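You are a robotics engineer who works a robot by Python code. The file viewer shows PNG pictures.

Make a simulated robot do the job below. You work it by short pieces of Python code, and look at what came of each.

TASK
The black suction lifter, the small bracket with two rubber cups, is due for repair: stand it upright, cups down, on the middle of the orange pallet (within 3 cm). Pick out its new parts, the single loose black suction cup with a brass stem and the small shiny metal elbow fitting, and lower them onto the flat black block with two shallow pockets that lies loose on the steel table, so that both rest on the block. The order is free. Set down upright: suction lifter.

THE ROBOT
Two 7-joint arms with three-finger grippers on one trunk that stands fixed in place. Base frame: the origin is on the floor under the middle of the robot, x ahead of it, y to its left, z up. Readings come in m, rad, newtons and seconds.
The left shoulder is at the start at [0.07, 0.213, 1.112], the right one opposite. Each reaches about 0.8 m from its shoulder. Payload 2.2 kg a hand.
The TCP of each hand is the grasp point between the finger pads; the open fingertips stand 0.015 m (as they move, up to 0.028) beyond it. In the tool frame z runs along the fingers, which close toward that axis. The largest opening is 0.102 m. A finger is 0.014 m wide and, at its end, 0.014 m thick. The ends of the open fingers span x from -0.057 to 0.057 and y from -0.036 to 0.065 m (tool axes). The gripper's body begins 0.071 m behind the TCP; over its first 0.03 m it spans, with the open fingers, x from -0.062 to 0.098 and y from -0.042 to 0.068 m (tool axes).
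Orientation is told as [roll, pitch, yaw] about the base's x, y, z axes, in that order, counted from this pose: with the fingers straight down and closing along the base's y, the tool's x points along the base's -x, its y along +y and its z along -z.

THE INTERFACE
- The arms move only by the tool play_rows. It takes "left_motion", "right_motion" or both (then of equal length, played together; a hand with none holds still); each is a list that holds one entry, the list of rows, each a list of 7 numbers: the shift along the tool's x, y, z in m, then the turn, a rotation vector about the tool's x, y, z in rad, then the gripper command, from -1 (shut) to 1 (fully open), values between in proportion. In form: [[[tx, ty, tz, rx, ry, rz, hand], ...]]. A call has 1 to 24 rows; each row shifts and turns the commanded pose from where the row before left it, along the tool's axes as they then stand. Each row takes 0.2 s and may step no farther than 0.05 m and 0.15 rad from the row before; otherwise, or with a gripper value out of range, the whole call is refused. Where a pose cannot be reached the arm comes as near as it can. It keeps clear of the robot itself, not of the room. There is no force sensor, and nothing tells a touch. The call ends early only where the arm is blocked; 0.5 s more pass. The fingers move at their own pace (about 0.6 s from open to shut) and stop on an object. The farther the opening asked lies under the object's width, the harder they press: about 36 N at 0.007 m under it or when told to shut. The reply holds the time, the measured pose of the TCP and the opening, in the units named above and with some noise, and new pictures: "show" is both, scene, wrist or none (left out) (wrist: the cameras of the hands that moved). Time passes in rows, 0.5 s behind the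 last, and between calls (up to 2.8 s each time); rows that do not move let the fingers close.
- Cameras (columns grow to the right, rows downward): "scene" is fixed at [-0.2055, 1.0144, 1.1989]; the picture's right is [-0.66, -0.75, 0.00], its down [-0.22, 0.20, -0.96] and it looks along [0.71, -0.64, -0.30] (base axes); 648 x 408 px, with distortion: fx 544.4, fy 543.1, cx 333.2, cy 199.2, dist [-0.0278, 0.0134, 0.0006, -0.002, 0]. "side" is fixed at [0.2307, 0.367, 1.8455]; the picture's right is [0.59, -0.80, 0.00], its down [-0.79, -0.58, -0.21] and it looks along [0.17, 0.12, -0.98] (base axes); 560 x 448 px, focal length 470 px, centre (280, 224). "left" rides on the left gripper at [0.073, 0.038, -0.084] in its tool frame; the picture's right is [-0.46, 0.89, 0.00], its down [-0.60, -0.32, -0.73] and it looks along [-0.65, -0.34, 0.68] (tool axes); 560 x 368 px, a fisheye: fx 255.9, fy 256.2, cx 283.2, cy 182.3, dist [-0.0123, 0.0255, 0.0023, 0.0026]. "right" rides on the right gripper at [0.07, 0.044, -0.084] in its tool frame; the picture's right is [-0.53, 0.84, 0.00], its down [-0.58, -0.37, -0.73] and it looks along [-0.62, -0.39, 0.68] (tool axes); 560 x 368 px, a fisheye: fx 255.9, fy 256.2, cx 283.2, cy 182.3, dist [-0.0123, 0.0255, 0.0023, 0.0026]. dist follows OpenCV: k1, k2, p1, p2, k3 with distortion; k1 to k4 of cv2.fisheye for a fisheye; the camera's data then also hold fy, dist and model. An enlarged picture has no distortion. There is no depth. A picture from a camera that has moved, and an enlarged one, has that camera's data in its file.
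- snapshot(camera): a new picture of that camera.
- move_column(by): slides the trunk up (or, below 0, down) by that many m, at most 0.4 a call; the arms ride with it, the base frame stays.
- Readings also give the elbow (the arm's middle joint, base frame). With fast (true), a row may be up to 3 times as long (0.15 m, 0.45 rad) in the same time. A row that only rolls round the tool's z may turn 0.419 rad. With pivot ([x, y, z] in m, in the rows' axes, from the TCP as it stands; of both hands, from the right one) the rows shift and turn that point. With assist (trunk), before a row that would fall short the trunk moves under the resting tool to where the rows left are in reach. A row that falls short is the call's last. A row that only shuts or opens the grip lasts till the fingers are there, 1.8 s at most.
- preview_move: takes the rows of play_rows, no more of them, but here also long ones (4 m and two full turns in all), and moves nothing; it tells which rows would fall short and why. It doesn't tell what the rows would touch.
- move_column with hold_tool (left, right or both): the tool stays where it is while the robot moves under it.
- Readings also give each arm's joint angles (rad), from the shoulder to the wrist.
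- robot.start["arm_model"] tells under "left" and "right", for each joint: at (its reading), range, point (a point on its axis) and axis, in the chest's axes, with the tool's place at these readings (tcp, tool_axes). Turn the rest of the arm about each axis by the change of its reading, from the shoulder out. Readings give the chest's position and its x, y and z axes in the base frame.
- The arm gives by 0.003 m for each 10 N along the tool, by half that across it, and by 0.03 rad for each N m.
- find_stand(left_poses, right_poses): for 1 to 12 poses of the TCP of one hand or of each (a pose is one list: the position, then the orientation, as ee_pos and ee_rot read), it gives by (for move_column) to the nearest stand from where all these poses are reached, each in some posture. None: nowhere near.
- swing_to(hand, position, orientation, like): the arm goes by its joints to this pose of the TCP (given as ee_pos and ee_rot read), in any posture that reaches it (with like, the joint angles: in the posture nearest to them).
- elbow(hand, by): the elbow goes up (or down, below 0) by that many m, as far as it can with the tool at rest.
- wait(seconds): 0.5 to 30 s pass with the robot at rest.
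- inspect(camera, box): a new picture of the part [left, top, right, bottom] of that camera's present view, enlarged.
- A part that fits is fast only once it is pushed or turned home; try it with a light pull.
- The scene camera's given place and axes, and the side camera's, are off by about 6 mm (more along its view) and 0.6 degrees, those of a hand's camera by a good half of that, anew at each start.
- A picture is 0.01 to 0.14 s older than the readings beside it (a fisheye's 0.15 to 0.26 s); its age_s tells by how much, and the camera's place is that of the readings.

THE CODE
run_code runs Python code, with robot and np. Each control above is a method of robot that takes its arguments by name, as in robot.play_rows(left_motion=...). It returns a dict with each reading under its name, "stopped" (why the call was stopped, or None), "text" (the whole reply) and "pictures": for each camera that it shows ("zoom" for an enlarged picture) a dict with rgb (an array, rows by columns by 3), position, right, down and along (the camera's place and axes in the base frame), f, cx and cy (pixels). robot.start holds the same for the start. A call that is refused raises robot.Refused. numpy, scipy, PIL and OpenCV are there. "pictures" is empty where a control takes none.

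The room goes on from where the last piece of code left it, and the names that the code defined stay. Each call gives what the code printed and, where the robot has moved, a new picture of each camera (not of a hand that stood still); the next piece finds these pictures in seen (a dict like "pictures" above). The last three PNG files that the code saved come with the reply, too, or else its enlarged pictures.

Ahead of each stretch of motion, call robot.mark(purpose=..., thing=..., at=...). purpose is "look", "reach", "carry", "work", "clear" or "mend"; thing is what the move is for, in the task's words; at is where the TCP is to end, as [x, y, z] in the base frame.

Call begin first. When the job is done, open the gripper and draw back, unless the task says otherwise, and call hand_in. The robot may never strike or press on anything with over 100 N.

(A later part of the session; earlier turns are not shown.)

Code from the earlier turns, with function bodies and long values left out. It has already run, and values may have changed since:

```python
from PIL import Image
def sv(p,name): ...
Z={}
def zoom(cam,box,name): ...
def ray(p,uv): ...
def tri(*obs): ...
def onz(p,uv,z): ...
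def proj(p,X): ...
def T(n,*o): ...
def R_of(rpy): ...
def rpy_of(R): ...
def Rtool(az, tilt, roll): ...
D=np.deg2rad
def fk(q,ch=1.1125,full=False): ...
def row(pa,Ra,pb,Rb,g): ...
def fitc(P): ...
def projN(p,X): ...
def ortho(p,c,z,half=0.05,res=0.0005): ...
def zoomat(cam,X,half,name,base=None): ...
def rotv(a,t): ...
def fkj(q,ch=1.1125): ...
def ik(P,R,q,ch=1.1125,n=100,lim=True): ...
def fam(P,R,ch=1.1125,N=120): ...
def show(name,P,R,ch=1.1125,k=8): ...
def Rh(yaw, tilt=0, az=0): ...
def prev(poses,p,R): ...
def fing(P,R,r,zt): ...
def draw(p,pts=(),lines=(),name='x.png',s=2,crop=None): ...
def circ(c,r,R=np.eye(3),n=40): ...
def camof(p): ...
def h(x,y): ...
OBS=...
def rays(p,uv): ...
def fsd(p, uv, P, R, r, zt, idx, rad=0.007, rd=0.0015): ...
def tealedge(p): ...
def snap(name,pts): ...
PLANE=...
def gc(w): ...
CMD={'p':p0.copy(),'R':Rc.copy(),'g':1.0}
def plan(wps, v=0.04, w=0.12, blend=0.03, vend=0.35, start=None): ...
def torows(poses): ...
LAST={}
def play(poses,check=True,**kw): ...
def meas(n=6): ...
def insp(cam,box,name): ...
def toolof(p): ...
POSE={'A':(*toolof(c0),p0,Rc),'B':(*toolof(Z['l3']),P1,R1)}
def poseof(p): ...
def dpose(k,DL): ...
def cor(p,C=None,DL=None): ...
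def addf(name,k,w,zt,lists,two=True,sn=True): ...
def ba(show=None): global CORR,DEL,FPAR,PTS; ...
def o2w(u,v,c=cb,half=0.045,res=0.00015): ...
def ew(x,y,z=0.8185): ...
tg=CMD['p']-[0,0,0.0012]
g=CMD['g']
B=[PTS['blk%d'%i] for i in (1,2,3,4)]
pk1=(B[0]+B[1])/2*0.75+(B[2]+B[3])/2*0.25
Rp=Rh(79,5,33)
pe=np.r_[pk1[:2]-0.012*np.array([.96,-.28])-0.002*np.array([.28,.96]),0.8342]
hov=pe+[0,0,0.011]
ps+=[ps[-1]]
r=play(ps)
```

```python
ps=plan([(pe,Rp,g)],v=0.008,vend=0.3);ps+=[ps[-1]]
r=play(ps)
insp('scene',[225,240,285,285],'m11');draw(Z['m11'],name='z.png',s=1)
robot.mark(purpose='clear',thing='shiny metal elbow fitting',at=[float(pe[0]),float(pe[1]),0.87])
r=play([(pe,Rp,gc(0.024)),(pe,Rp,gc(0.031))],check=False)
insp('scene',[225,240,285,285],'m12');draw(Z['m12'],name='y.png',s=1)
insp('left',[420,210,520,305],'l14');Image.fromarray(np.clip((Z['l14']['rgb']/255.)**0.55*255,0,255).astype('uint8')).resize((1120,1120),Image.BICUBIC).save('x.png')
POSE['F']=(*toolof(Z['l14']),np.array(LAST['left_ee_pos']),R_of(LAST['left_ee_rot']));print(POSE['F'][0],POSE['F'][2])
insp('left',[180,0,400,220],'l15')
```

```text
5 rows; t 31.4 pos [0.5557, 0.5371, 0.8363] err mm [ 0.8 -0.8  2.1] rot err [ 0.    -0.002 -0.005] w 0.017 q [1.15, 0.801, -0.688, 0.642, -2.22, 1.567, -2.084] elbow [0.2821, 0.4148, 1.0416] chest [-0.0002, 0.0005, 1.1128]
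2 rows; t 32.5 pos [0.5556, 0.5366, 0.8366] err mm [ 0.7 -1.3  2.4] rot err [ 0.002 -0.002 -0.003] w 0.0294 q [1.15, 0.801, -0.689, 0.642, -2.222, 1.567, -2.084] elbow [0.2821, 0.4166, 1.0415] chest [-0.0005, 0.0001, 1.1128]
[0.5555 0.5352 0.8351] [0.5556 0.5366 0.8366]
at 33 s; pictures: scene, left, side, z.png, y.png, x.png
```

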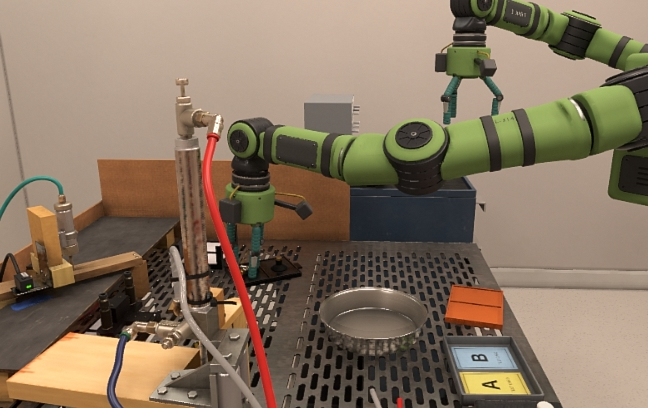

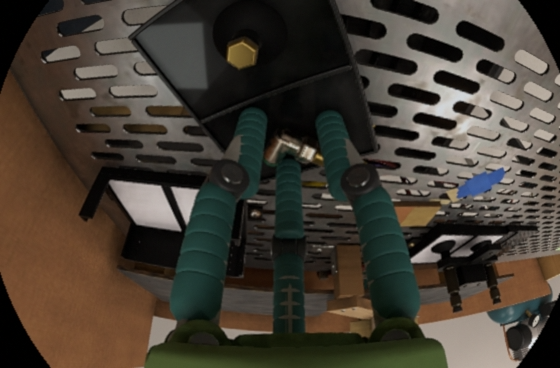

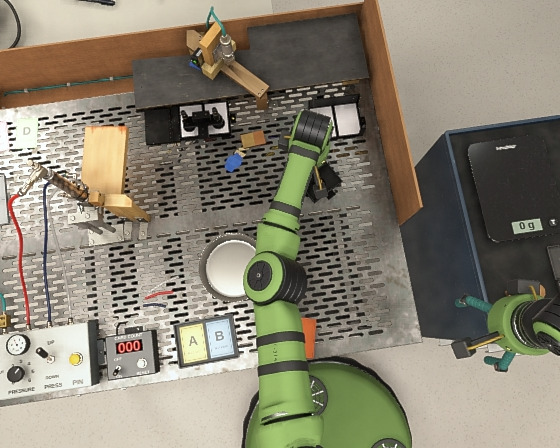

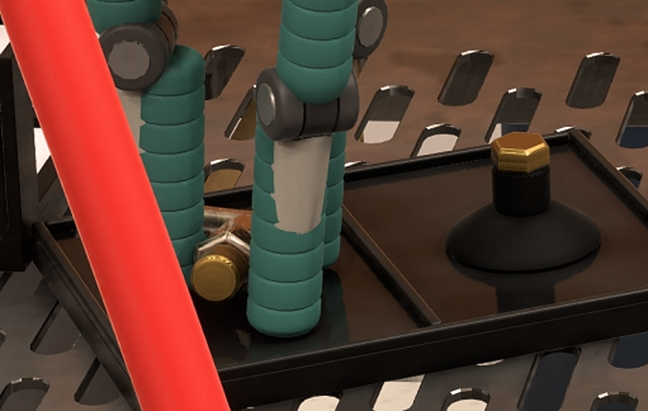

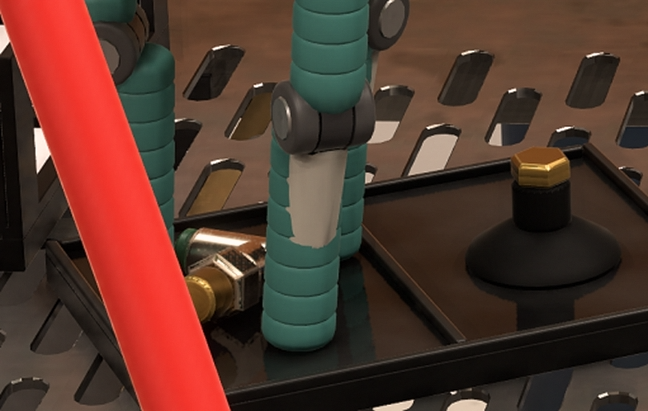

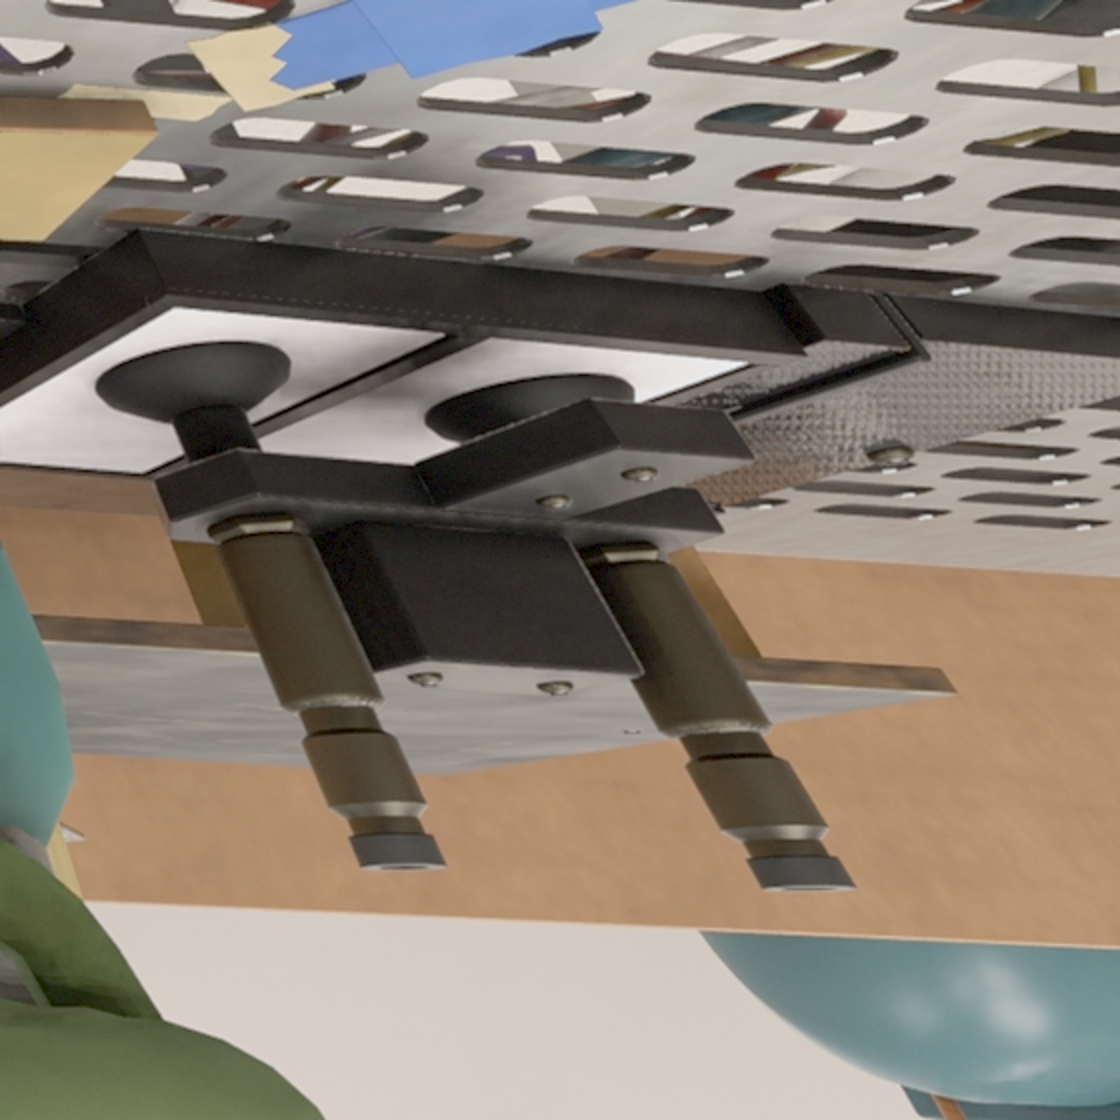

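```python
def add(n,*o): OBS.setdefault(n,[]).extend(o)
for n,a,b in [('stemR',(374,801),(402,867)),('stemL',(800,824),(808,887)),('scrR',(398,602),(425,680)),('scrL',(537,612),(556,689)),('tab1',(516,396),(553,502)),('tab2',(595,359),(640,475))]:
    add(n,('l10',h(*a)),('l14',h(*b)))
OBS['stemR']=[o for o in OBS['stemR'] if o[0]!='l2']
add('tbFR',('l10',h(397,577)),('l14',h(425,660)),('k',(298,203)),('d',(318,156)))
add('tbFL',('l10',h(622,595)),('l14',h(641,674)),('k',(166,217)),('d',(252,219)))
add('tbBR',('k',(292,152)),('d',(254,153)))
add('plFR',('l10',h(213,391)),('l14',h(259,495)),('k',(388,246)),('d',(388,189)))
add('plFL',('l10',h(702,437)),('l14',h(723,533)),('k',(101,273)),('d',(240,350)))
add('taFR',('l10',h(565,324)),('l14',h(618,444)),('k',(292,352)),('d',(447,248)))
add('taFL',('l10',h(704,339)),('l14',h(752,456)),('k',(211,360)),('d',(437,288)))
add('cupR',('l10',h(140,270)),('l14',h(193,381)),('k',(364,247)))
PLANE+=[['tbFR','tbFL','tbBR'],['plFR','plFL'],['taFR','taFL']]
ba(['stemL','stemR','scrL','scrR','tab1','tab2','tbFR','tbFL','tbBR','plFR','plFL','taFR','taFL','cupR','palFL','palFR','palNL','palNR'])
LO=(PTS['stemL']+PTS['stemR'])/2;LO[2]=0;uu=(PTS['stemR']-PTS['stemL'])+(PTS['plFR']-PTS['plFL']);uu[2]=0;uu/=np.linalg.norm(uu);vv=np.array([-uu[1],uu[0],0]);ML=np.c_[uu,vv,[0,0,1]]
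print(LO,np.rad2deg(np.arctan2(vv[1],vv[0])))
for n in ['stemL','stemR','scrL','scrR','tab1','tab2','tbFR','tbFL','tbBR','plFR','plFL','taFR','taFL','cupR']:print(n,(PTS[n]-LO)@ML)
def onv(name,uv,v):
    o,d=ray(cor(Z[name]),h(*uv));o=(o-LO)@ML;d=d@ML;return o+d*(v-o[1])/d[1]
vp=((PTS['plFR']-LO)@ML)[1];vt=((PTS['taFR']-LO)@ML)[1]
for n,uv,v in [('plate bot R',(238,448),vp),('plate top R',(259,495),vp),('plate bot L',(695,488),vp),('tab root bot',(413,463),vp),('tab root top',(437,507),vp),('tab bot',(591,399),vt),('neck base',(209,418),0),('stem step',(331,703),0),('stem 2 low',(347,738),0),('stem 2 top',(377,808),0),('collet low',(392,836),0)]:print(n,onv('l14',uv,v))
```

```text
{'scene': array([ 0.0035, -0.0032, -0.0009,  0.0142, -0.0025,  0.001 ]), 'side': array([-0.0032, -0.0012, -0.0019, -0.0015,  0.0004, -0.0052]), 'left': array([-0.0028, -0.0028,  0.0022, -0.0067, -0.0055,  0.0005])} {'A': array([ 0.001 , -0.0002, -0.0013, -0.0011, -0.0009, -0.0002]), 'B': array([ 0.0009,  0.0001, -0.0001, -0.0002, -0.0007, -0.0004]), 'C': array([0.0004, 0.0005, 0.    , 0.0001, 0.0002, 0.0001]), 'D': array([-0.0016,  0.0004,  0.    ,  0.0003,  0.001 ,  0.0025]), 'E': array([-0.0004,  0.0002,  0.0003,  0.    , -0.    ,  0.    ]), 'F': array([ 0.001 ,  0.0005,  0.0002, -0.0006, -0.0002, -0.0012])}
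palFL [0.2133 0.2675 0.8073] [0.7 0.8 0.8]
palFR [0.283  0.3107 0.8073] [0.8 0.8 0.8]
palNL [0.1536 0.3659 0.8074] [0.8 0.8 0.8]
palNR [0.2234 0.4083 0.8075] [1.1 1.2 0.9]
stemR [0.5139 0.7613 0.8866] [0.9 1.  0.9]
stemL [0.4669 0.8117 0.8866] [1.  1.  0.9]
scrR [0.5005 0.7794 0.8596] [0.9 0.9 0.9]
scrL [0.4842 0.7971 0.8596] [0.9 1.  0.9]
tab1 [0.4741 0.7711 0.8373] [0.9 0.9 0.9]
tab2 [0.4637 0.762  0.8373] [0.9 0.9 0.9]
tbFR [0.4997 0.7677 0.8587] [0.9 0.9 0.9]
tbFL [0.4731 0.7961 0.8589] [0.9 1.  0.9]
tbBR [0.5124 0.78   0.8586] [1.  1.1 1. ]
plFR [0.5109 0.7455 0.8365] [0.9 0.9 0.9]
plFL [0.4518 0.8102 0.8364] [1.  1.1 1. ]
taFR [0.4664 0.7476 0.8363] [0.9 0.9 0.9]
taFL [0.4501 0.7645 0.8363] [0.9 1.4 0.9]
cupR [0.5136 0.7603 0.8119] [0.9 1.1 1.1]
[('palNR', 'l2', 1.3), ('tab1', 'l2', 1.3), ('blk1', 'l2', 2.1), ('blk4', 'l8', 1.5), ('blk4', 'l4', 2.3), ('board', 'l0', 2.4), ('board', 'l', 2.6), ('taFL', 'd', 6.0), ('l0', 'fing', array([-0.3,  0.4]), array([2.1, 0.2])), ('j', 'fing', array([-0.2,  0.3]), array([1.2, 0.1])), ('j', 'fing', array([-0.3,  0.6]), array([0.6, 0.1])), ('s0', 'fing', array([-0.3,  0.5]), array([ 0.5, -0. ])), ('l3', 'fing', array([-0.3,  0.3]), array([1.4, 0.2])), ('m2', 'fing', array([-0.5,  0.4]), array([1. , 0.1])), ('l6', 'fing', array([-0.4,  0.2]), array([ 0.8, -0.2])), ('m3', 'fing', array([-0.5,  0.3]), array([ 0.6, -0.3])), ('m5', 'fing', array([-0.6,  0.7]), array([ 0.9, -0.5])), ('l8', 'fing', array([-0.1,  0.3]), array([0.9, 0.2]))]
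[0.4904 0.7865 0.    ] 42.68023014847373
stemL [-0.0345 -0.0002  0.8866]
stemR [0.0345 0.0002 0.8866]
scrL [-0.0119  0.0027  0.8596]
scrR [0.0121 0.0027 0.8596]
tab1 [ 0.0003 -0.0224  0.8373]
tab2 [-0.     -0.0363  0.8373]
tbFR [ 0.0201 -0.0059  0.8587]
tbFL [-0.0188 -0.0062  0.8589]
tbBR [0.0197 0.0118 0.8586]
plFR [ 0.0441 -0.0127  0.8365]
plFL [-0.0436 -0.0123  0.8364]
taFR [ 0.0123 -0.044   0.8363]
taFL [-0.0112 -0.0445  0.8363]
cupR [ 0.0351 -0.0007  0.8119]
plate bot R [ 0.0437 -0.0127  0.8288]
plate top R [ 0.0437 -0.0127  0.8366]
plate bot L [-0.0431 -0.0127  0.8292]
tab root bot [ 0.0112 -0.0127  0.8289]
tab root top [ 0.011  -0.0127  0.8362]
tab bot [ 0.0109 -0.044   0.8292]
neck base [0.0341 0.     0.8185]
stem step [0.0346 0.     0.8647]
stem 2 low [0.0344 0.     0.8696]
stem 2 top [0.0345 0.     0.879 ]
collet low [0.034  0.     0.8827]
at 33 s; pictures: none, as the robot has not moved
```

```python
AZ=42.7;TH=50
def grasp(center,az,zc,th=TH,r=0.0237,ov=0.011):
    R=Rh(az+30,th,az);tz=R[:,2];wv=R@np.array([np.cos(D(210)),np.sin(D(210)),0])
    return np.r_[center[:2],zc]+r/2*wv-(0.0277-ov)*tz,R
Pg,Rg=grasp(LO,AZ,0.8745);print(Pg,Rg@np.array([np.cos(D(210)),np.sin(D(210)),0]))
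PC=np.mean([PTS[k] for k in('palFL','palFR','palNL','palNR')],0);print(PC)
pre=Pg-0.045*Rg[:,2]
base=[(CMD['p']+[0,0,0.045],CMD['R']),(pre,Rg),(Pg,Rg)]
print(prev(base,CMD['p'],CMD['R']))
for up in (0.0,0.12,0.2,0.28):
    for az in (0,15,31,43,60,180,-125):
        Pp,Rq=grasp(PC,az,0.868)
        mid=Rh((AZ+az)/2+30,TH,(AZ+az)/2);Pm=(Pg+Pp)/2+[0,0,0.07-up*0.7]
        s=base+[(Pg+[0,0,0.03],Rg),(Pm,mid),(Pp+[0,0,0.06-up],Rq),(Pp-[0,0,up],Rq)]
        print(up,az,prev(s,CMD['p'],CMD['R'])[:200])
insp('side',[165,5,285,115],'k2');insp('scene',[0,180,160,320],'d2');draw(Z['k2'],name='x.png');draw(Z['d2'],name='y.png')
```

```text
[0.4866 0.783  0.8943] [0.4724 0.4359 0.766 ]
[0.2183 0.3381 0.8074]
every row is in reach
0.0 0 left hand would fall short: row 6, 7 (row 6: joint 4 at its end (1 is at the shoulder); short by 0.161 m and 0.227 rad; the last pose is in reach with the trunk moved by 0.15 m; with assist the robot 
0.0 15 left hand would fall short: row 6, 7 (row 6: joint 4 at its end (1 is at the shoulder); short by 0.188 m and 0.157 rad; the last pose is in reach with the trunk moved by 0.15 m; with assist the robot 
0.0 31 left hand would fall short: row 6, 7 (row 6: joint 4 at its end (1 is at the shoulder); short by 0.206 m and 0.087 rad; the last pose is in reach with the trunk moved by 0.15 m; with assist the robot 
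0.0 43 left hand would fall short: row 6, 7 (row 6: joint 4 at its end (1 is at the shoulder); short by 0.213 m and 0.0 rad; the last pose is in reach with the trunk moved by 0.15 m; with assist the robot lo
0.0 60 left hand would fall short: row 6, 7 (row 6: joint 4 at its end (1 is at the shoulder); short by 0.214 m and 0.122 rad; the last pose is in reach with the trunk moved by 0.15 m; with assist the robot 
0.0 180 left hand would fall short: row 6, 7 (row 6: joint 3, 6 at its end (1 is at the shoulder); short by 0.223 m and 1.03 rad; another posture of the arm reaches the last pose; with assist the robot looks 
0.0 -125 left hand would fall short: row 5, 6, 7 (row 5: joint 7 at its end (1 is at the shoulder); short by 0.163 m and 0.925 rad; another posture of the arm reaches the last pose; with assist the robot looks
0.12 0 left hand would fall short: row 6, 7 (row 6: joint 4 at its end (1 is at the shoulder); short by 0.112 m and 0.157 rad; another posture of the arm reaches the last pose; with assist the robot looks fo
0.12 15 left hand would fall short: row 6, 7 (row 6: joint 4, 5 at its end (1 is at the shoulder); short by 0.156 m and 0.14 rad; the last pose is in reach with the trunk moved by 0.05 m; with assist the robo
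0.12 31 left hand would fall short: row 6, 7 (row 6: joint 4, 5 at its end (1 is at the shoulder); short by 0.179 m and 0.07 rad; the last pose is in reach with the trunk moved by 0.05 m; with assist the robo
0.12 43 left hand would fall short: row 6, 7 (row 6: joint 2, 4, 5 at its end (1 is at the shoulder); short by 0.189 m and 0.0 rad; the last pose is in reach with the trunk moved by 0.05 m; with assist the ro
0.12 60 left hand would fall short: row 6, 7 (row 6: joint 4, 5 at its end (1 is at the shoulder); short by 0.189 m and 0.105 rad; the last pose is in reach with the trunk moved by 0.05 m; with assist the rob
0.12 180 every row is in reach
0.12 -125 left hand would fall short: row 5, 6, 7 (row 5: joint 7 at its end (1 is at the shoulder); short by 0.164 m and 0.942 rad; another posture of the arm reaches the last pose; with assist the robot looks
0.2 0 left hand would fall short: row 6, 7 (row 6: joint 1, 7 at its end (1 is at the shoulder); short by 0.029 m and 0.035 rad; another posture of the arm reaches the last pose; with assist the robot looks
0.2 15 every row is in reach
0.2 31 left hand would fall short: row 6, 7 (row 6: the arm would meet the robot's body; short by 0.098 m and 0.035 rad; another posture of the arm reaches the last pose; with assist the robot looks for a pl
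0.2 43 left hand would fall short: row 6, 7 (row 6: joint 2, 5 at its end (1 is at the shoulder); short by 0.25 m and 0.017 rad; another posture of the arm reaches the last pose; with assist the robot looks 
0.2 60 left hand would fall short: row 5, 6, 7 (row 5: joint 5 at its end (1 is at the shoulder); short by 0.013 m and 0.017 rad; another posture of the arm reaches the last pose; with assist the robot looks
0.2 180 every row is in reach
0.2 -125 left hand would fall short: row 5, 6, 7 (row 5: joint 7 at its end (1 is at the shoulder); short by 0.183 m and 0.96 rad; another posture of the arm reaches the last pose; with assist the robot looks 
0.28 0 every row is in reach
0.28 15 every row is in reach
0.28 31 left hand would fall short: row 6, 7 (row 6: the arm would meet the robot's body; short by 0.121 m and 0.052 rad; another posture of the arm reaches the last pose; with assist the robot looks for a pl
0.28 43 left hand would fall short: row 5, 6, 7 (row 5: joint 3, 5 at its end (1 is at the shoulder); short by 0.056 m and 0.017 rad; another posture of the arm reaches the last pose; with assist the robot lo
0.28 60 left hand would fall short: row 5, 6, 7 (row 5: joint 3, 5 at its end (1 is at the shoulder); short by 0.067 m and 0.035 rad; another posture of the arm reaches the last pose; with assist the robot lo
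0.28 180 every row is in reach
0.28 -125 left hand would fall short: row 5, 6, 7 (row 5: joint 7 at its end (1 is at the shoulder); short by 0.201 m and 0.977 rad; another posture of the arm reaches the last pose; with assist the robot looks
at 33 s; pictures: scene, side, x.png, y.png
```

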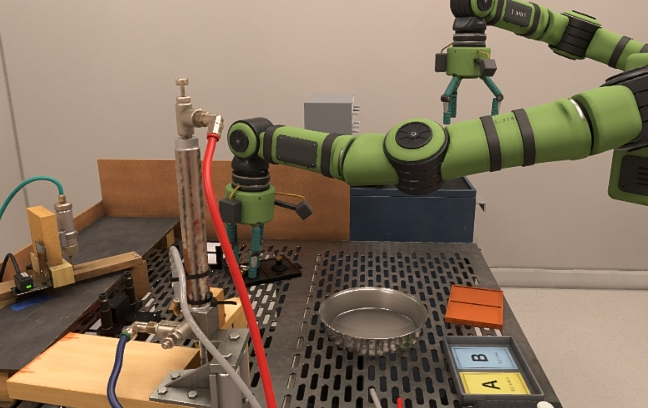

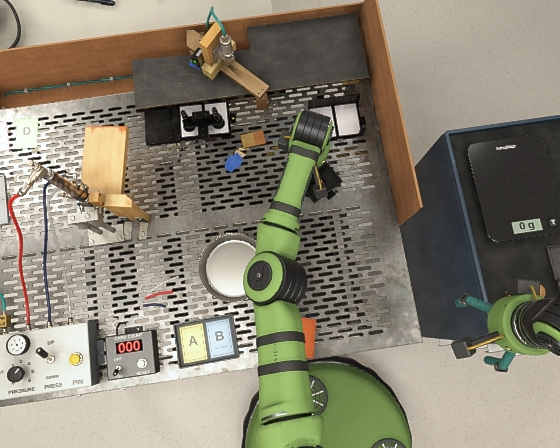

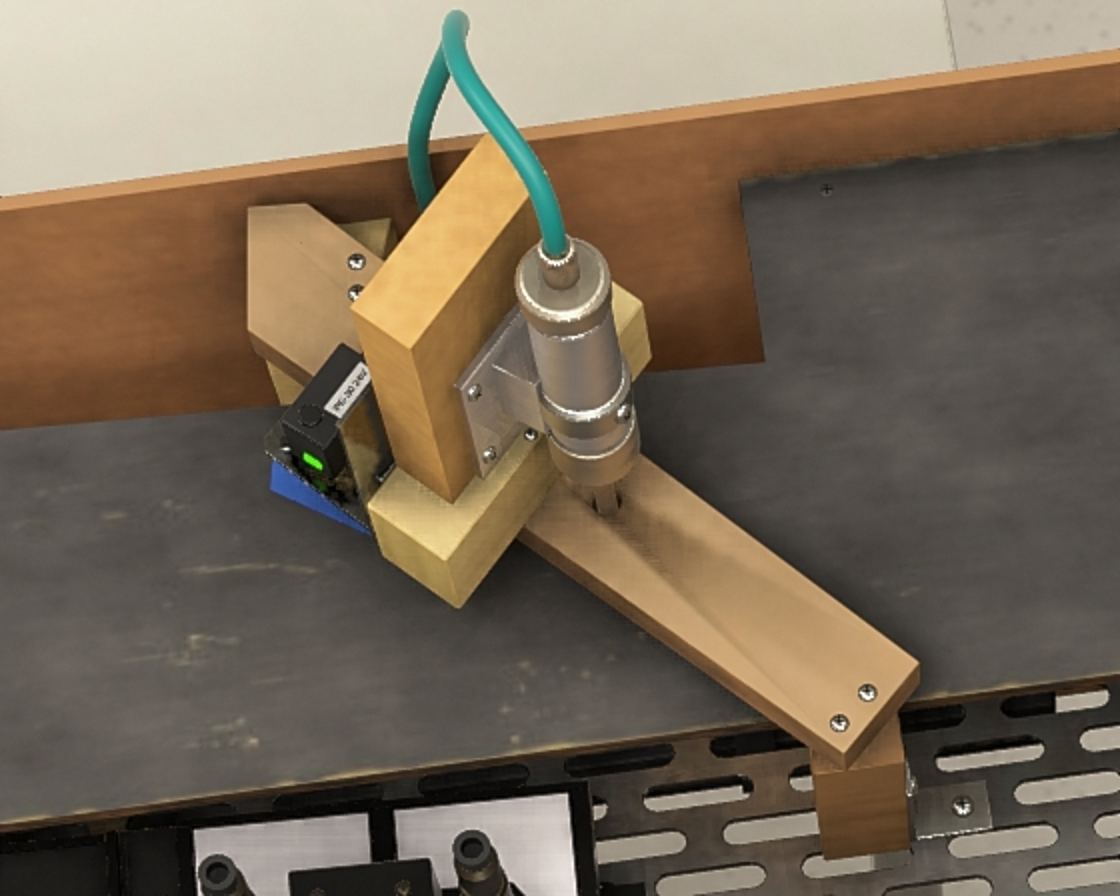

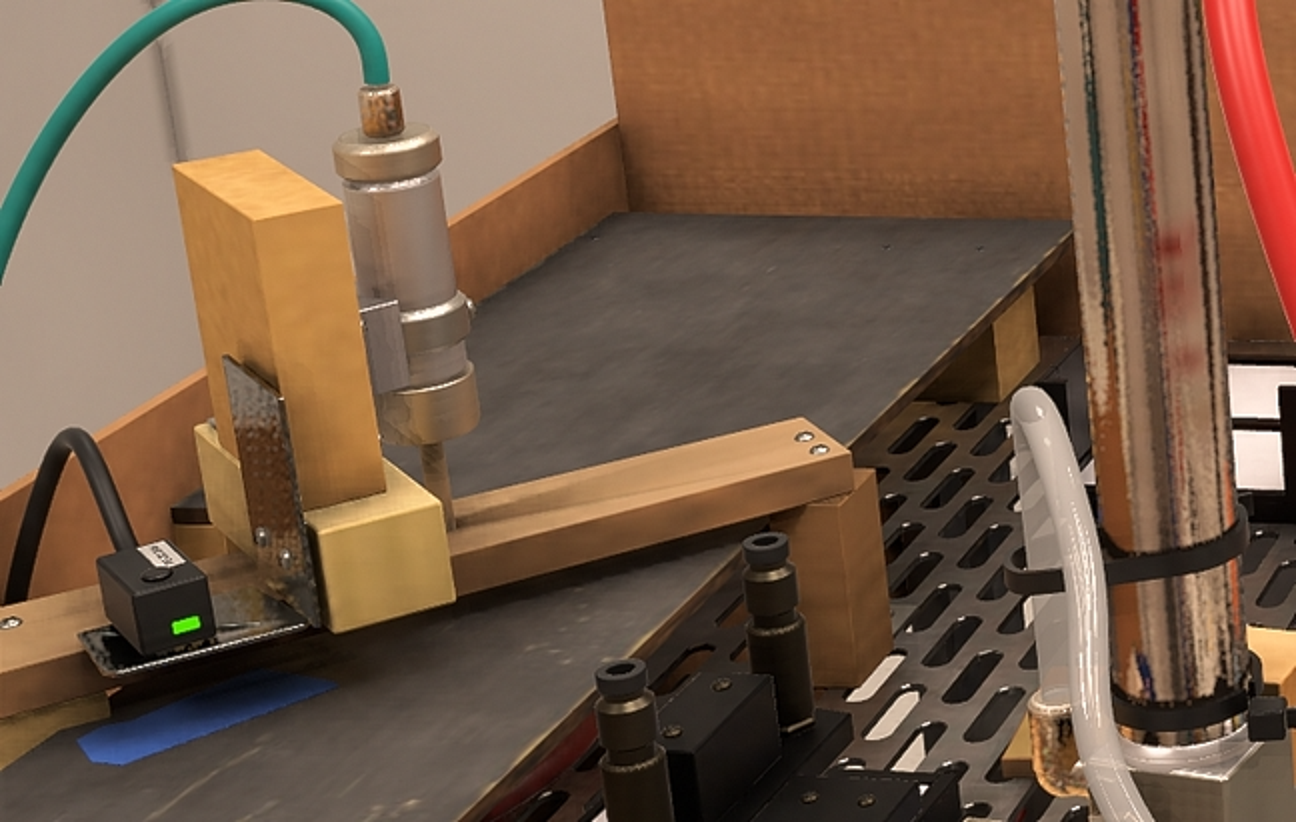

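```python
def TC_(n,*o):
    x,e=tri(*[(cor(Z[a]),uv) for a,uv in o]);print(n,x,'lifter frame',(x-LO)@ML,np.round(e,4));return x
TC_('yellow',('k2',h(447,560)),('d2',h(441,502)));TC_('bar',('k2',h(846,754)),('d2',h(851,452)));TC_('upright',('k2',h(411,346)),('d2',h(342,203)))
TC_('platform',('l14',h(957,692)),('l10',h(990,643)),('i',(98,190)))
TC_('cup on block',('m10',h(855,322)),('l13',h(262,258)))
TC_('post',('m10',h(110,204)),('c',(243,178)))
TC_('wood top',('o',(348,181)),('l',(265,270)))
Pg,Rg=grasp(LO,AZ,0.8745);pre=Pg-0.05*Rg[:,2]
up=CMD['p']+[-0.004,0,0.05]
ps=plan([(up,CMD['R'],gc(0.031)),(pre+[0.005,-0.03,0.008],Rh(73,44,42),gc(0.020)),(pre,Rg,gc(0.020))],v=0.035,blend=0.03)
for P,R,g in ps:
    F=fing(P,R,0.023,0.028);cam=P+R@np.array([0.098,0.051,-0.095]);print(P,'lowest tip',F[:,2].min().round(3),'cam',cam,'wrist',P-0.2135*R[:,2])
print(robot.preview_move(left_motion=[torows(ps)])['text'])
```

```text
yellow [0.5738 0.8163 0.8934] lifter frame [0.0346 0.0815 0.8934] [0.0002 0.0002]
bar [0.6037 0.7035 0.8662] lifter frame [0.1378 0.027  0.8662] [0.0002 0.0002]
upright [0.5877 0.8251 0.9689] lifter frame [0.0376 0.0977 0.9689] [0.0002 0.0002]
platform [0.4181 0.921  0.8474] lifter frame [-0.1478  0.038   0.8474] [0.0005 0.0001 0.0005]
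cup on block [0.545  0.4821 0.8266] lifter frame [ 0.2608 -0.1662  0.8266] [0.0004 0.0004]
post [0.6188 0.5588 0.8431] lifter frame [ 0.2545 -0.0599  0.8431] [0.0009 0.0009]
wood top [0.2451 0.7611 0.9576] lifter frame [-0.1476 -0.1975  0.9576] [0.0002 0.0002]
[0.5538 0.5379 0.8487] lowest tip 0.819 cam [0.4784 0.4471 0.9342] wrist [0.5382 0.5278 1.0614]
[0.5518 0.5381 0.8727] lowest tip 0.843 cam [0.4764 0.4473 0.9582] wrist [0.5362 0.528  1.0854]
[0.5424 0.5564 0.8891] lowest tip 0.859 cam [0.4624 0.4624 0.9665] wrist [0.5169 0.5361 1.1001]
[0.5292 0.585  0.8967] lowest tip 0.866 cam [0.4429 0.4867 0.961 ] wrist [0.4885 0.5494 1.1033]
[0.516  0.6135 0.9043] lowest tip 0.873 cam [0.4242 0.5122 0.9548] wrist [0.4603 0.5633 1.1042]
[0.5027 0.642  0.9119] lowest tip 0.881 cam [0.4065 0.5388 0.948 ] wrist [0.4325 0.578  1.103 ]
[0.4895 0.6706 0.9195] lowest tip 0.889 cam [0.3898 0.5665 0.9409] wrist [0.4052 0.5936 1.0998]
[0.4763 0.6991 0.927 ] lowest tip 0.898 cam [0.3742 0.5954 0.9335] wrist [0.3785 0.6103 1.0947]
[0.4646 0.7265 0.9326] lowest tip 0.904 cam [0.3612 0.6242 0.9248] wrist [0.3547 0.6275 1.0866]
[0.4602 0.7462 0.9293] lowest tip 0.902 cam [0.3573 0.6446 0.9113] wrist [0.3435 0.6394 1.0726]
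[0.4584 0.757  0.9265] lowest tip 0.9 cam [0.3561 0.656  0.903 ] wrist [0.3382 0.6461 1.0637]
every row is in reach
at 33 s; pictures: scene, side
```

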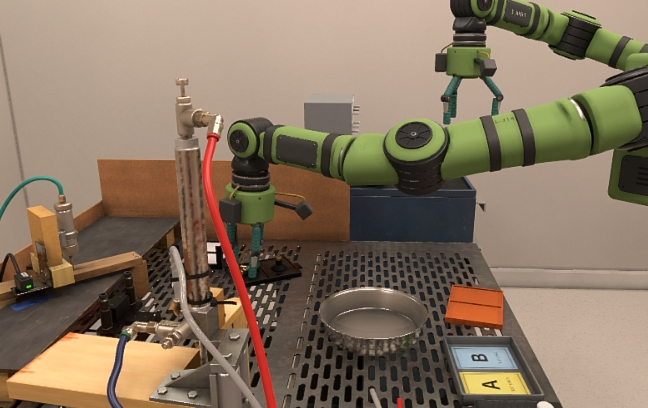

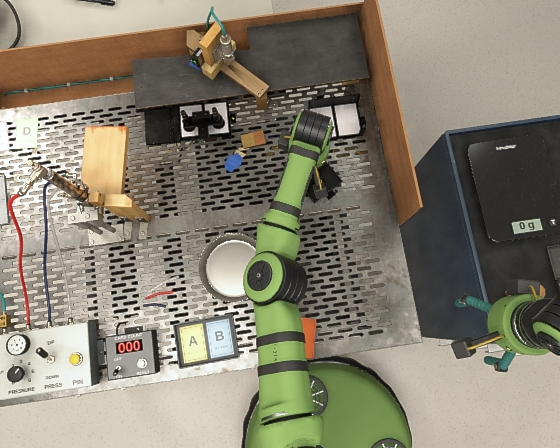

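```python
Pg,Rg=grasp(LO,AZ,0.8755,ov=0.010);pre=Pg-0.03*Rg[:,2]
up=CMD['p']-0.05*CMD['R'][:,2]
robot.mark(purpose='reach',thing='black suction lifter',at=list(map(float,Pg)))
ps=plan([(up,CMD['R'],gc(0.031)),(Pg-0.055*Rg[:,2]+[0.005,-0.012,0.0],Rh(73,46,42),gc(0.018)),(pre,Rg,gc(0.018))],v=0.032,blend=0.03);ps+=[ps[-1]]*2
r=play(ps)
insp('scene',[70,235,190,345],'d3');insp('left',[150,0,420,240],'l16');insp('side',[280,135,355,205],'c2')
POSE['G']=(*toolof(Z['l16']),np.array(LAST['left_ee_pos']),R_of(LAST['left_ee_rot']));print(POSE['G'][0],POSE['G'][2])
F=fing((POSE['G'][0]+POSE['G'][2])/2,POSE['G'][1],0.016,0.0272);Fg=fing(Pg,Rg,0.0237,0.0177)
LP=[PTS[n] for n in('stemL','stemR','tbFR','tbFL','plFR','plFL','taFR','taFL')]
draw(cor(Z['l16']),LP,[circ(c,0.007,Rg) for c in list(F)+list(Fg)],'x.png');draw(cor(Z['d3']),LP,[circ(c,0.007,Rg) for c in list(F)],'y.png');draw(Z['c2'],name='z.png',s=1)
```

```text
14 rows; t 35.5 pos [0.4697, 0.7661, 0.914] err mm [ 0.6 -0.8 -1.2] rot err [ 0.003  0.002 -0.   ] w 0.0162 q [0.529, 1.484, -0.63, 1.084, -1.993, 0.637, -2.091] elbow [0.1099, 0.5106, 1.0874] chest [-0.0002, 0.0004, 1.1128]
[0.4688 0.7659 0.9136] [0.4697 0.7661 0.914 ]
at 35 s; pictures: scene, left, side, x.png, y.png, z.png
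```

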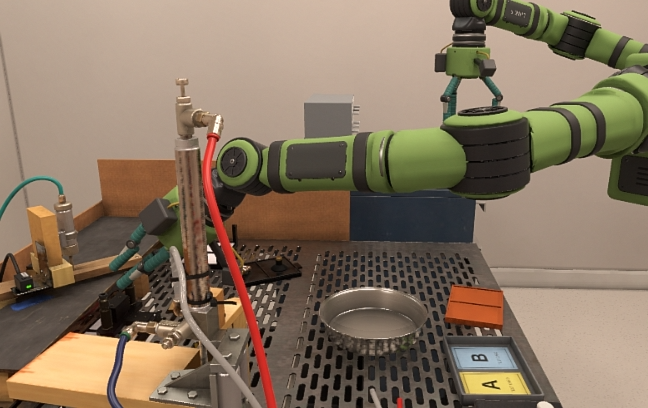

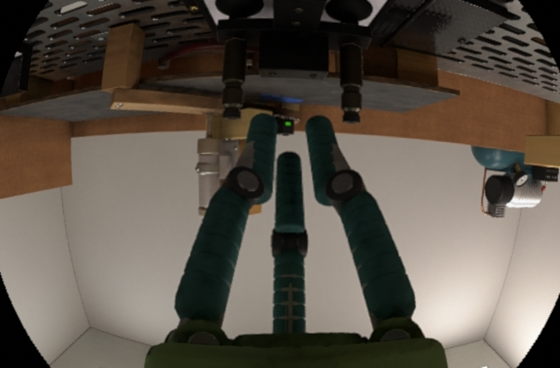

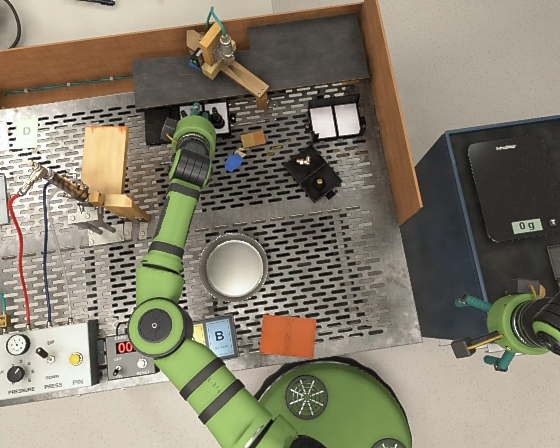

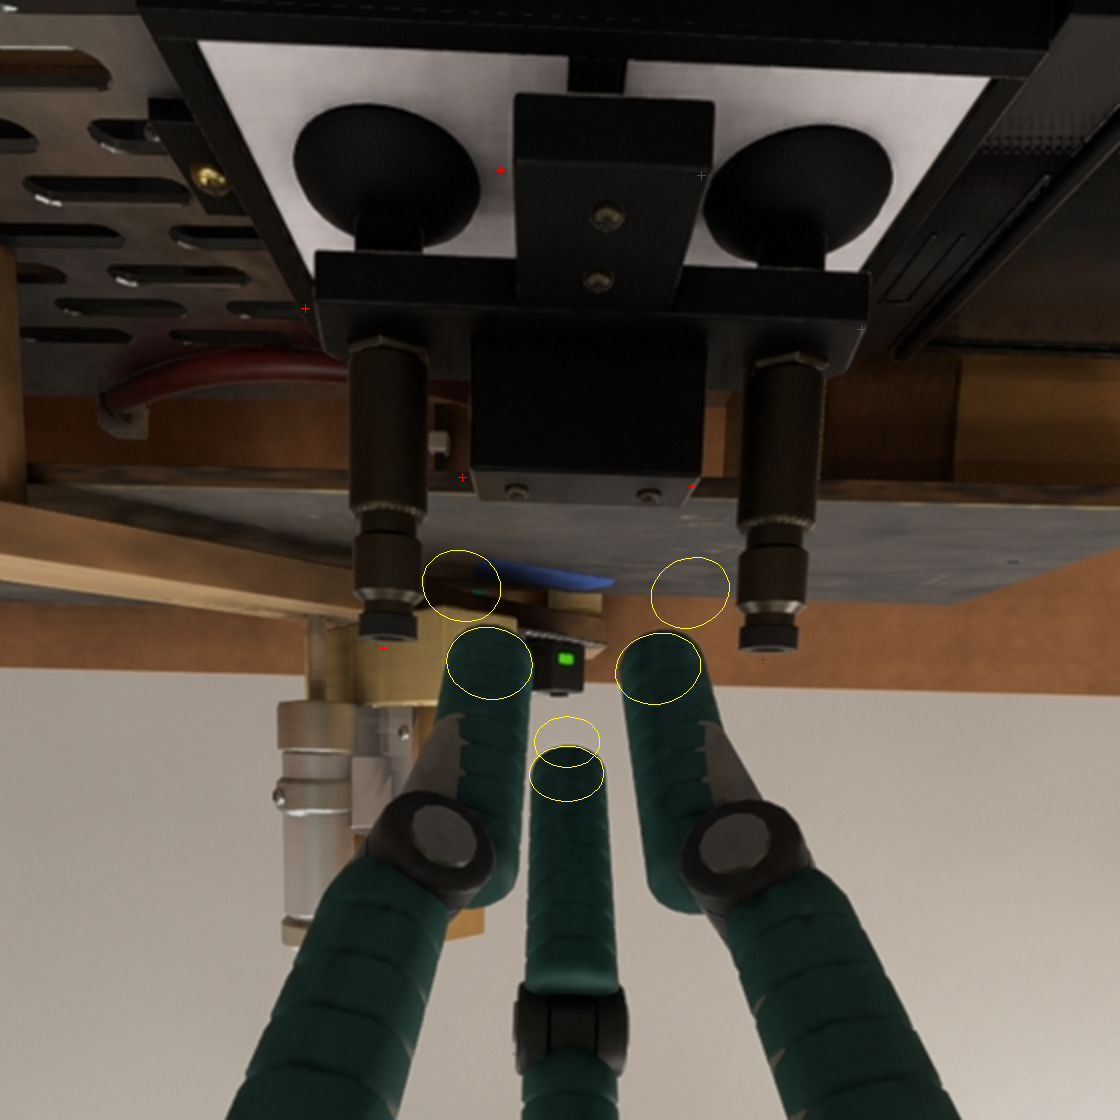

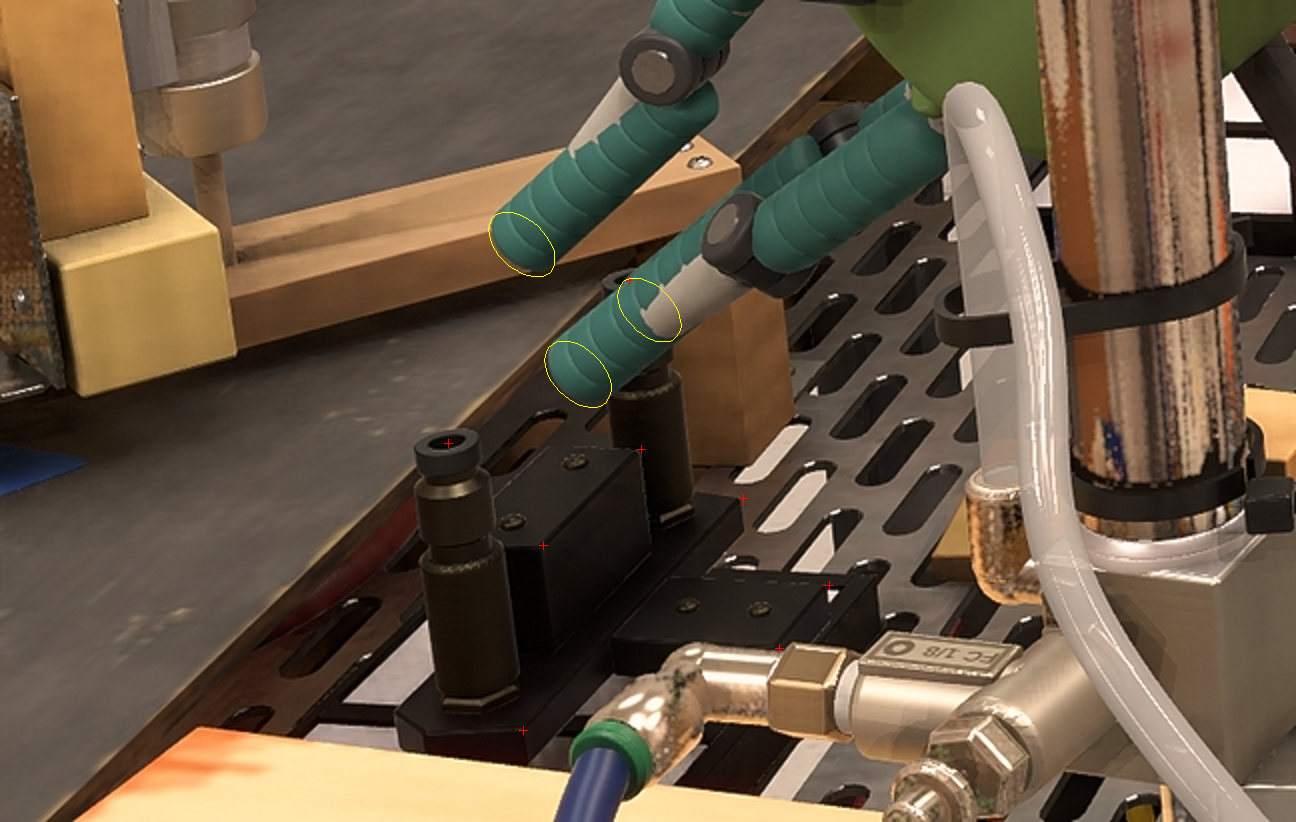

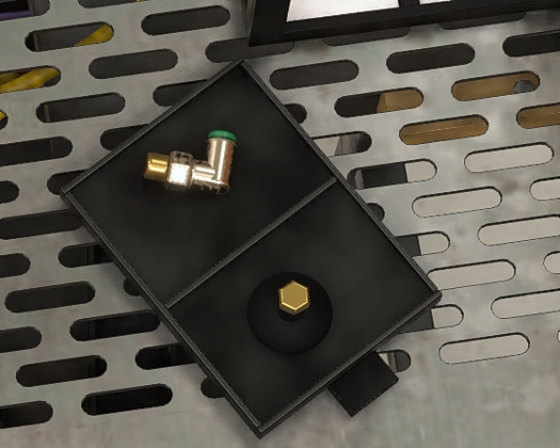

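```python
tg=Pg-0.001*uu
ps=plan([(tg,Rg,gc(0.024))],v=0.012,vend=0.3);ps+=[ps[-1]]+[(tg,Rg,gc(w)) for w in (0.028,0.0315,0.035,0.035)]
r=play(ps)
insp('scene',[80,260,170,340],'d4');insp('left',[190,20,390,200],'l17')
draw(cor(Z['d4']),LP,[],'y.png');Image.fromarray(np.clip((Z['l17']['rgb']/255.)**0.6*255,0,255).astype('uint8')).resize((1120,1120),Image.BICUBIC).save('x.png')
```

```text
10 rows; t 37.7 pos [0.4863, 0.783, 0.8962] err mm [ 1.  -0.2  0.2] rot err [-0.     0.002 -0.001] w 0.0327 q [0.674, 1.318, -0.599, 0.857, -2.018, 0.66, -2.309] elbow [0.147, 0.5012, 1.0541] chest [-0.0002, 0.0004, 1.1128]
at 38 s; pictures: scene, left, side, y.png, x.png
```

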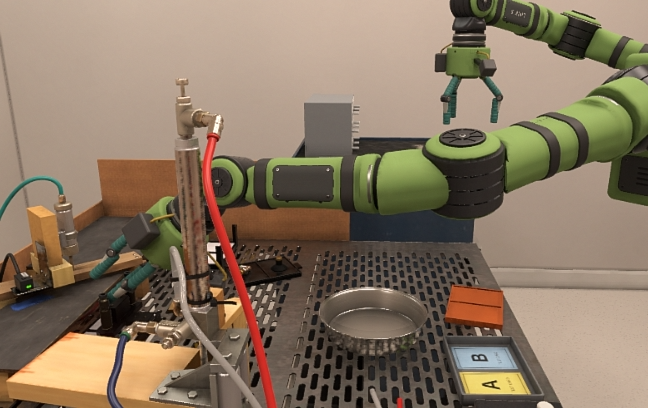

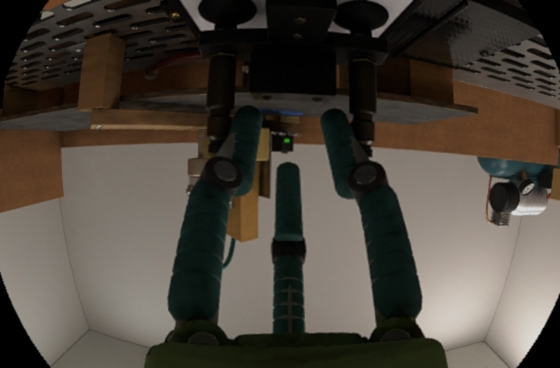

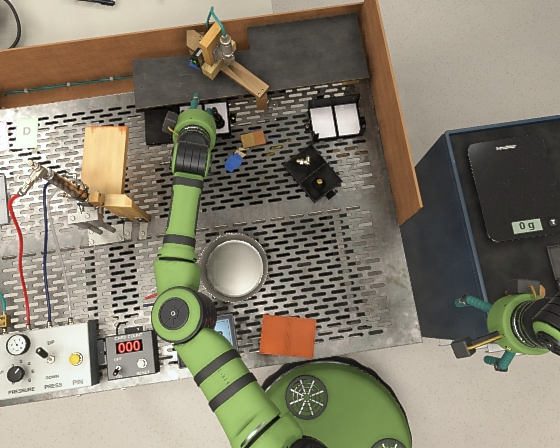

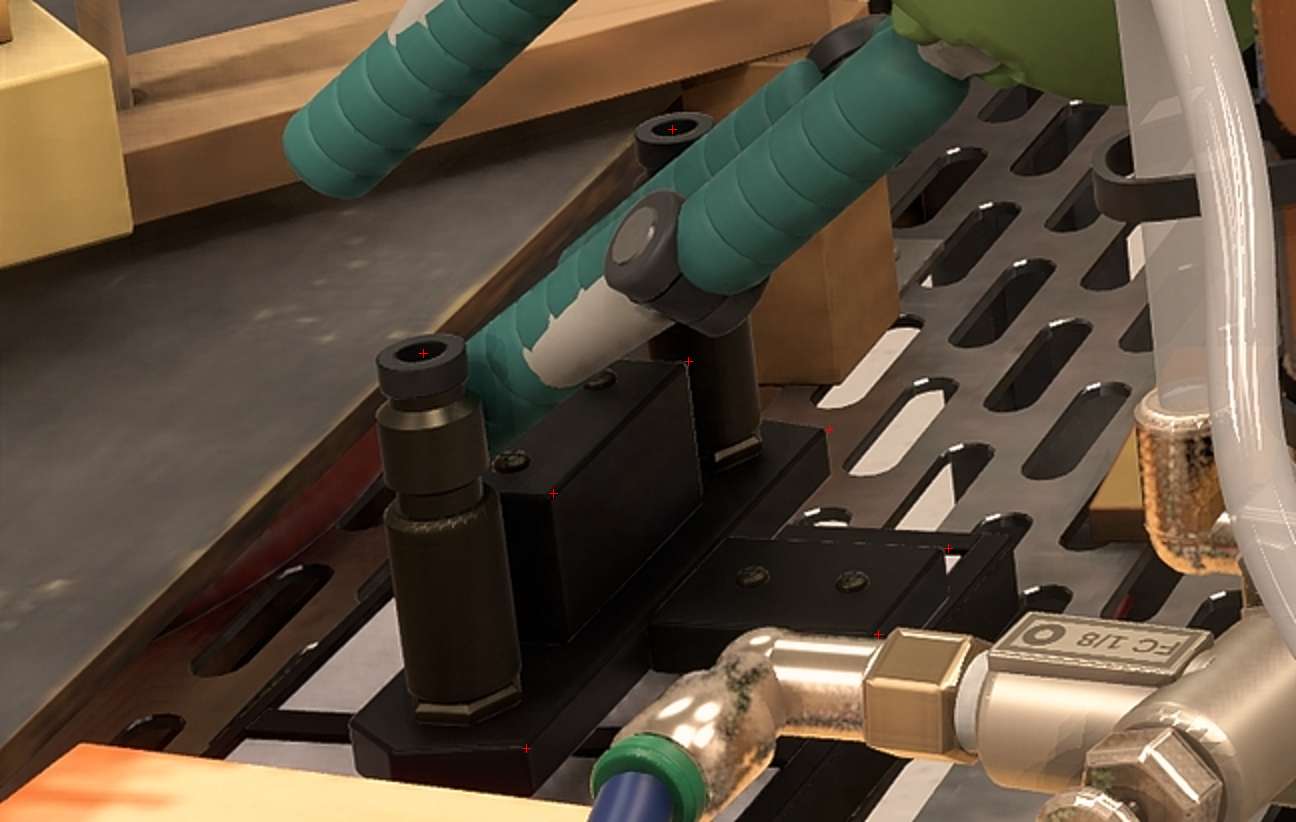

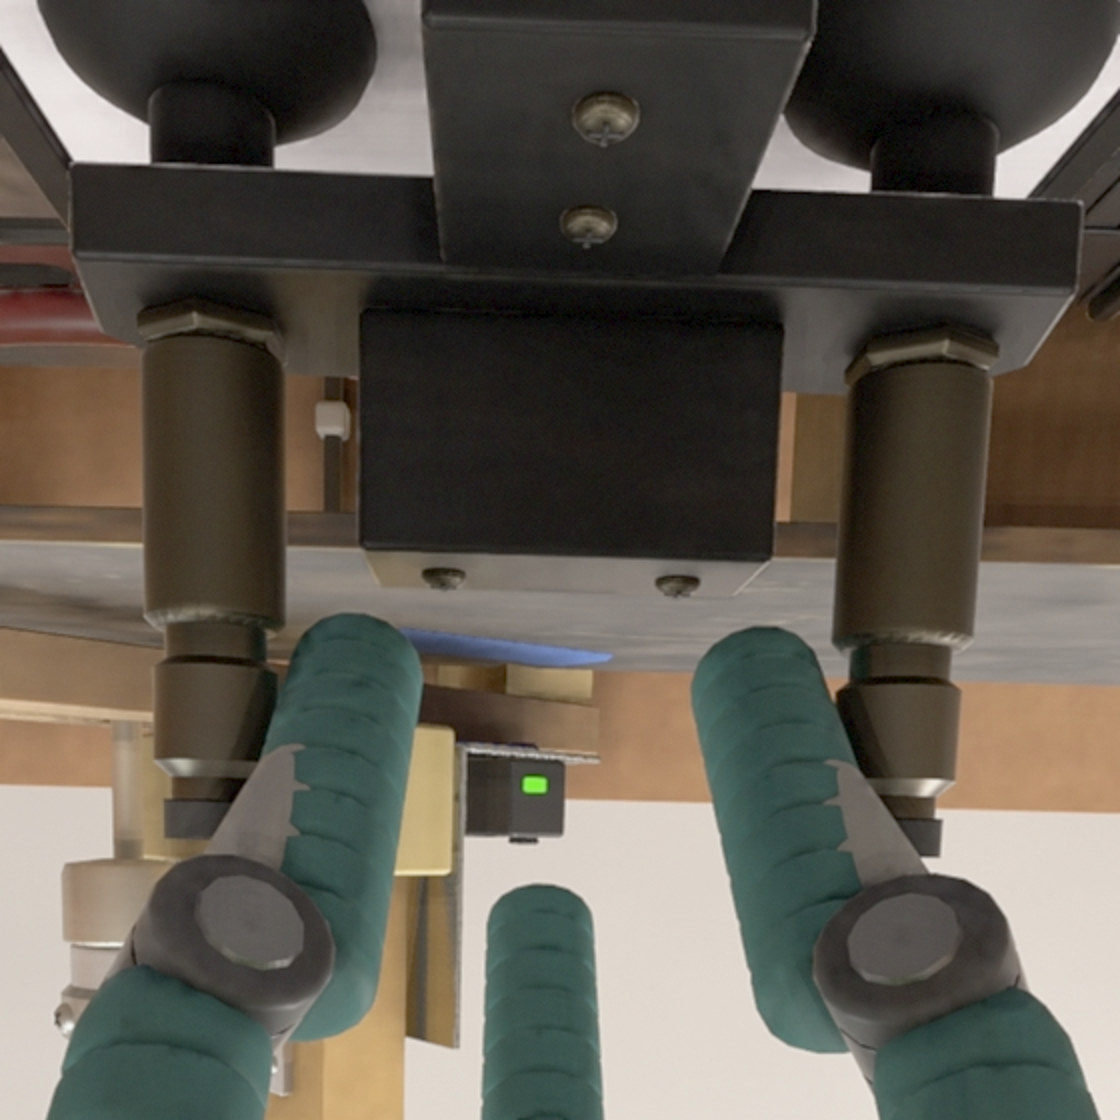

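```python
r=play([(tg,Rg,gc(0.039))]*2,check=False)
insp('scene',[80,260,170,340],'d4');insp('left',[190,20,390,200],'l18')
def gam(n,f,s=560):Image.fromarray(np.clip((Z[n]['rgb']/255.)**0.6*255,0,255).astype('uint8')).resize((s,s),Image.BICUBIC).save(f)
draw(cor(Z['d4']),LP,[],'y.png',s=1);gam('l18','x.png',1120)
```

```text
2 rows; t 38.5 pos [0.4864, 0.783, 0.8962] err mm [ 1.1 -0.2  0.2] rot err [-0.     0.002 -0.001] w 0.0364 q [0.674, 1.318, -0.599, 0.857, -2.018, 0.66, -2.309] elbow [0.147, 0.5012, 1.0541] chest [-0.0002, 0.0004, 1.1128]
at 39 s; pictures: scene, left, side, y.png, x.png
```

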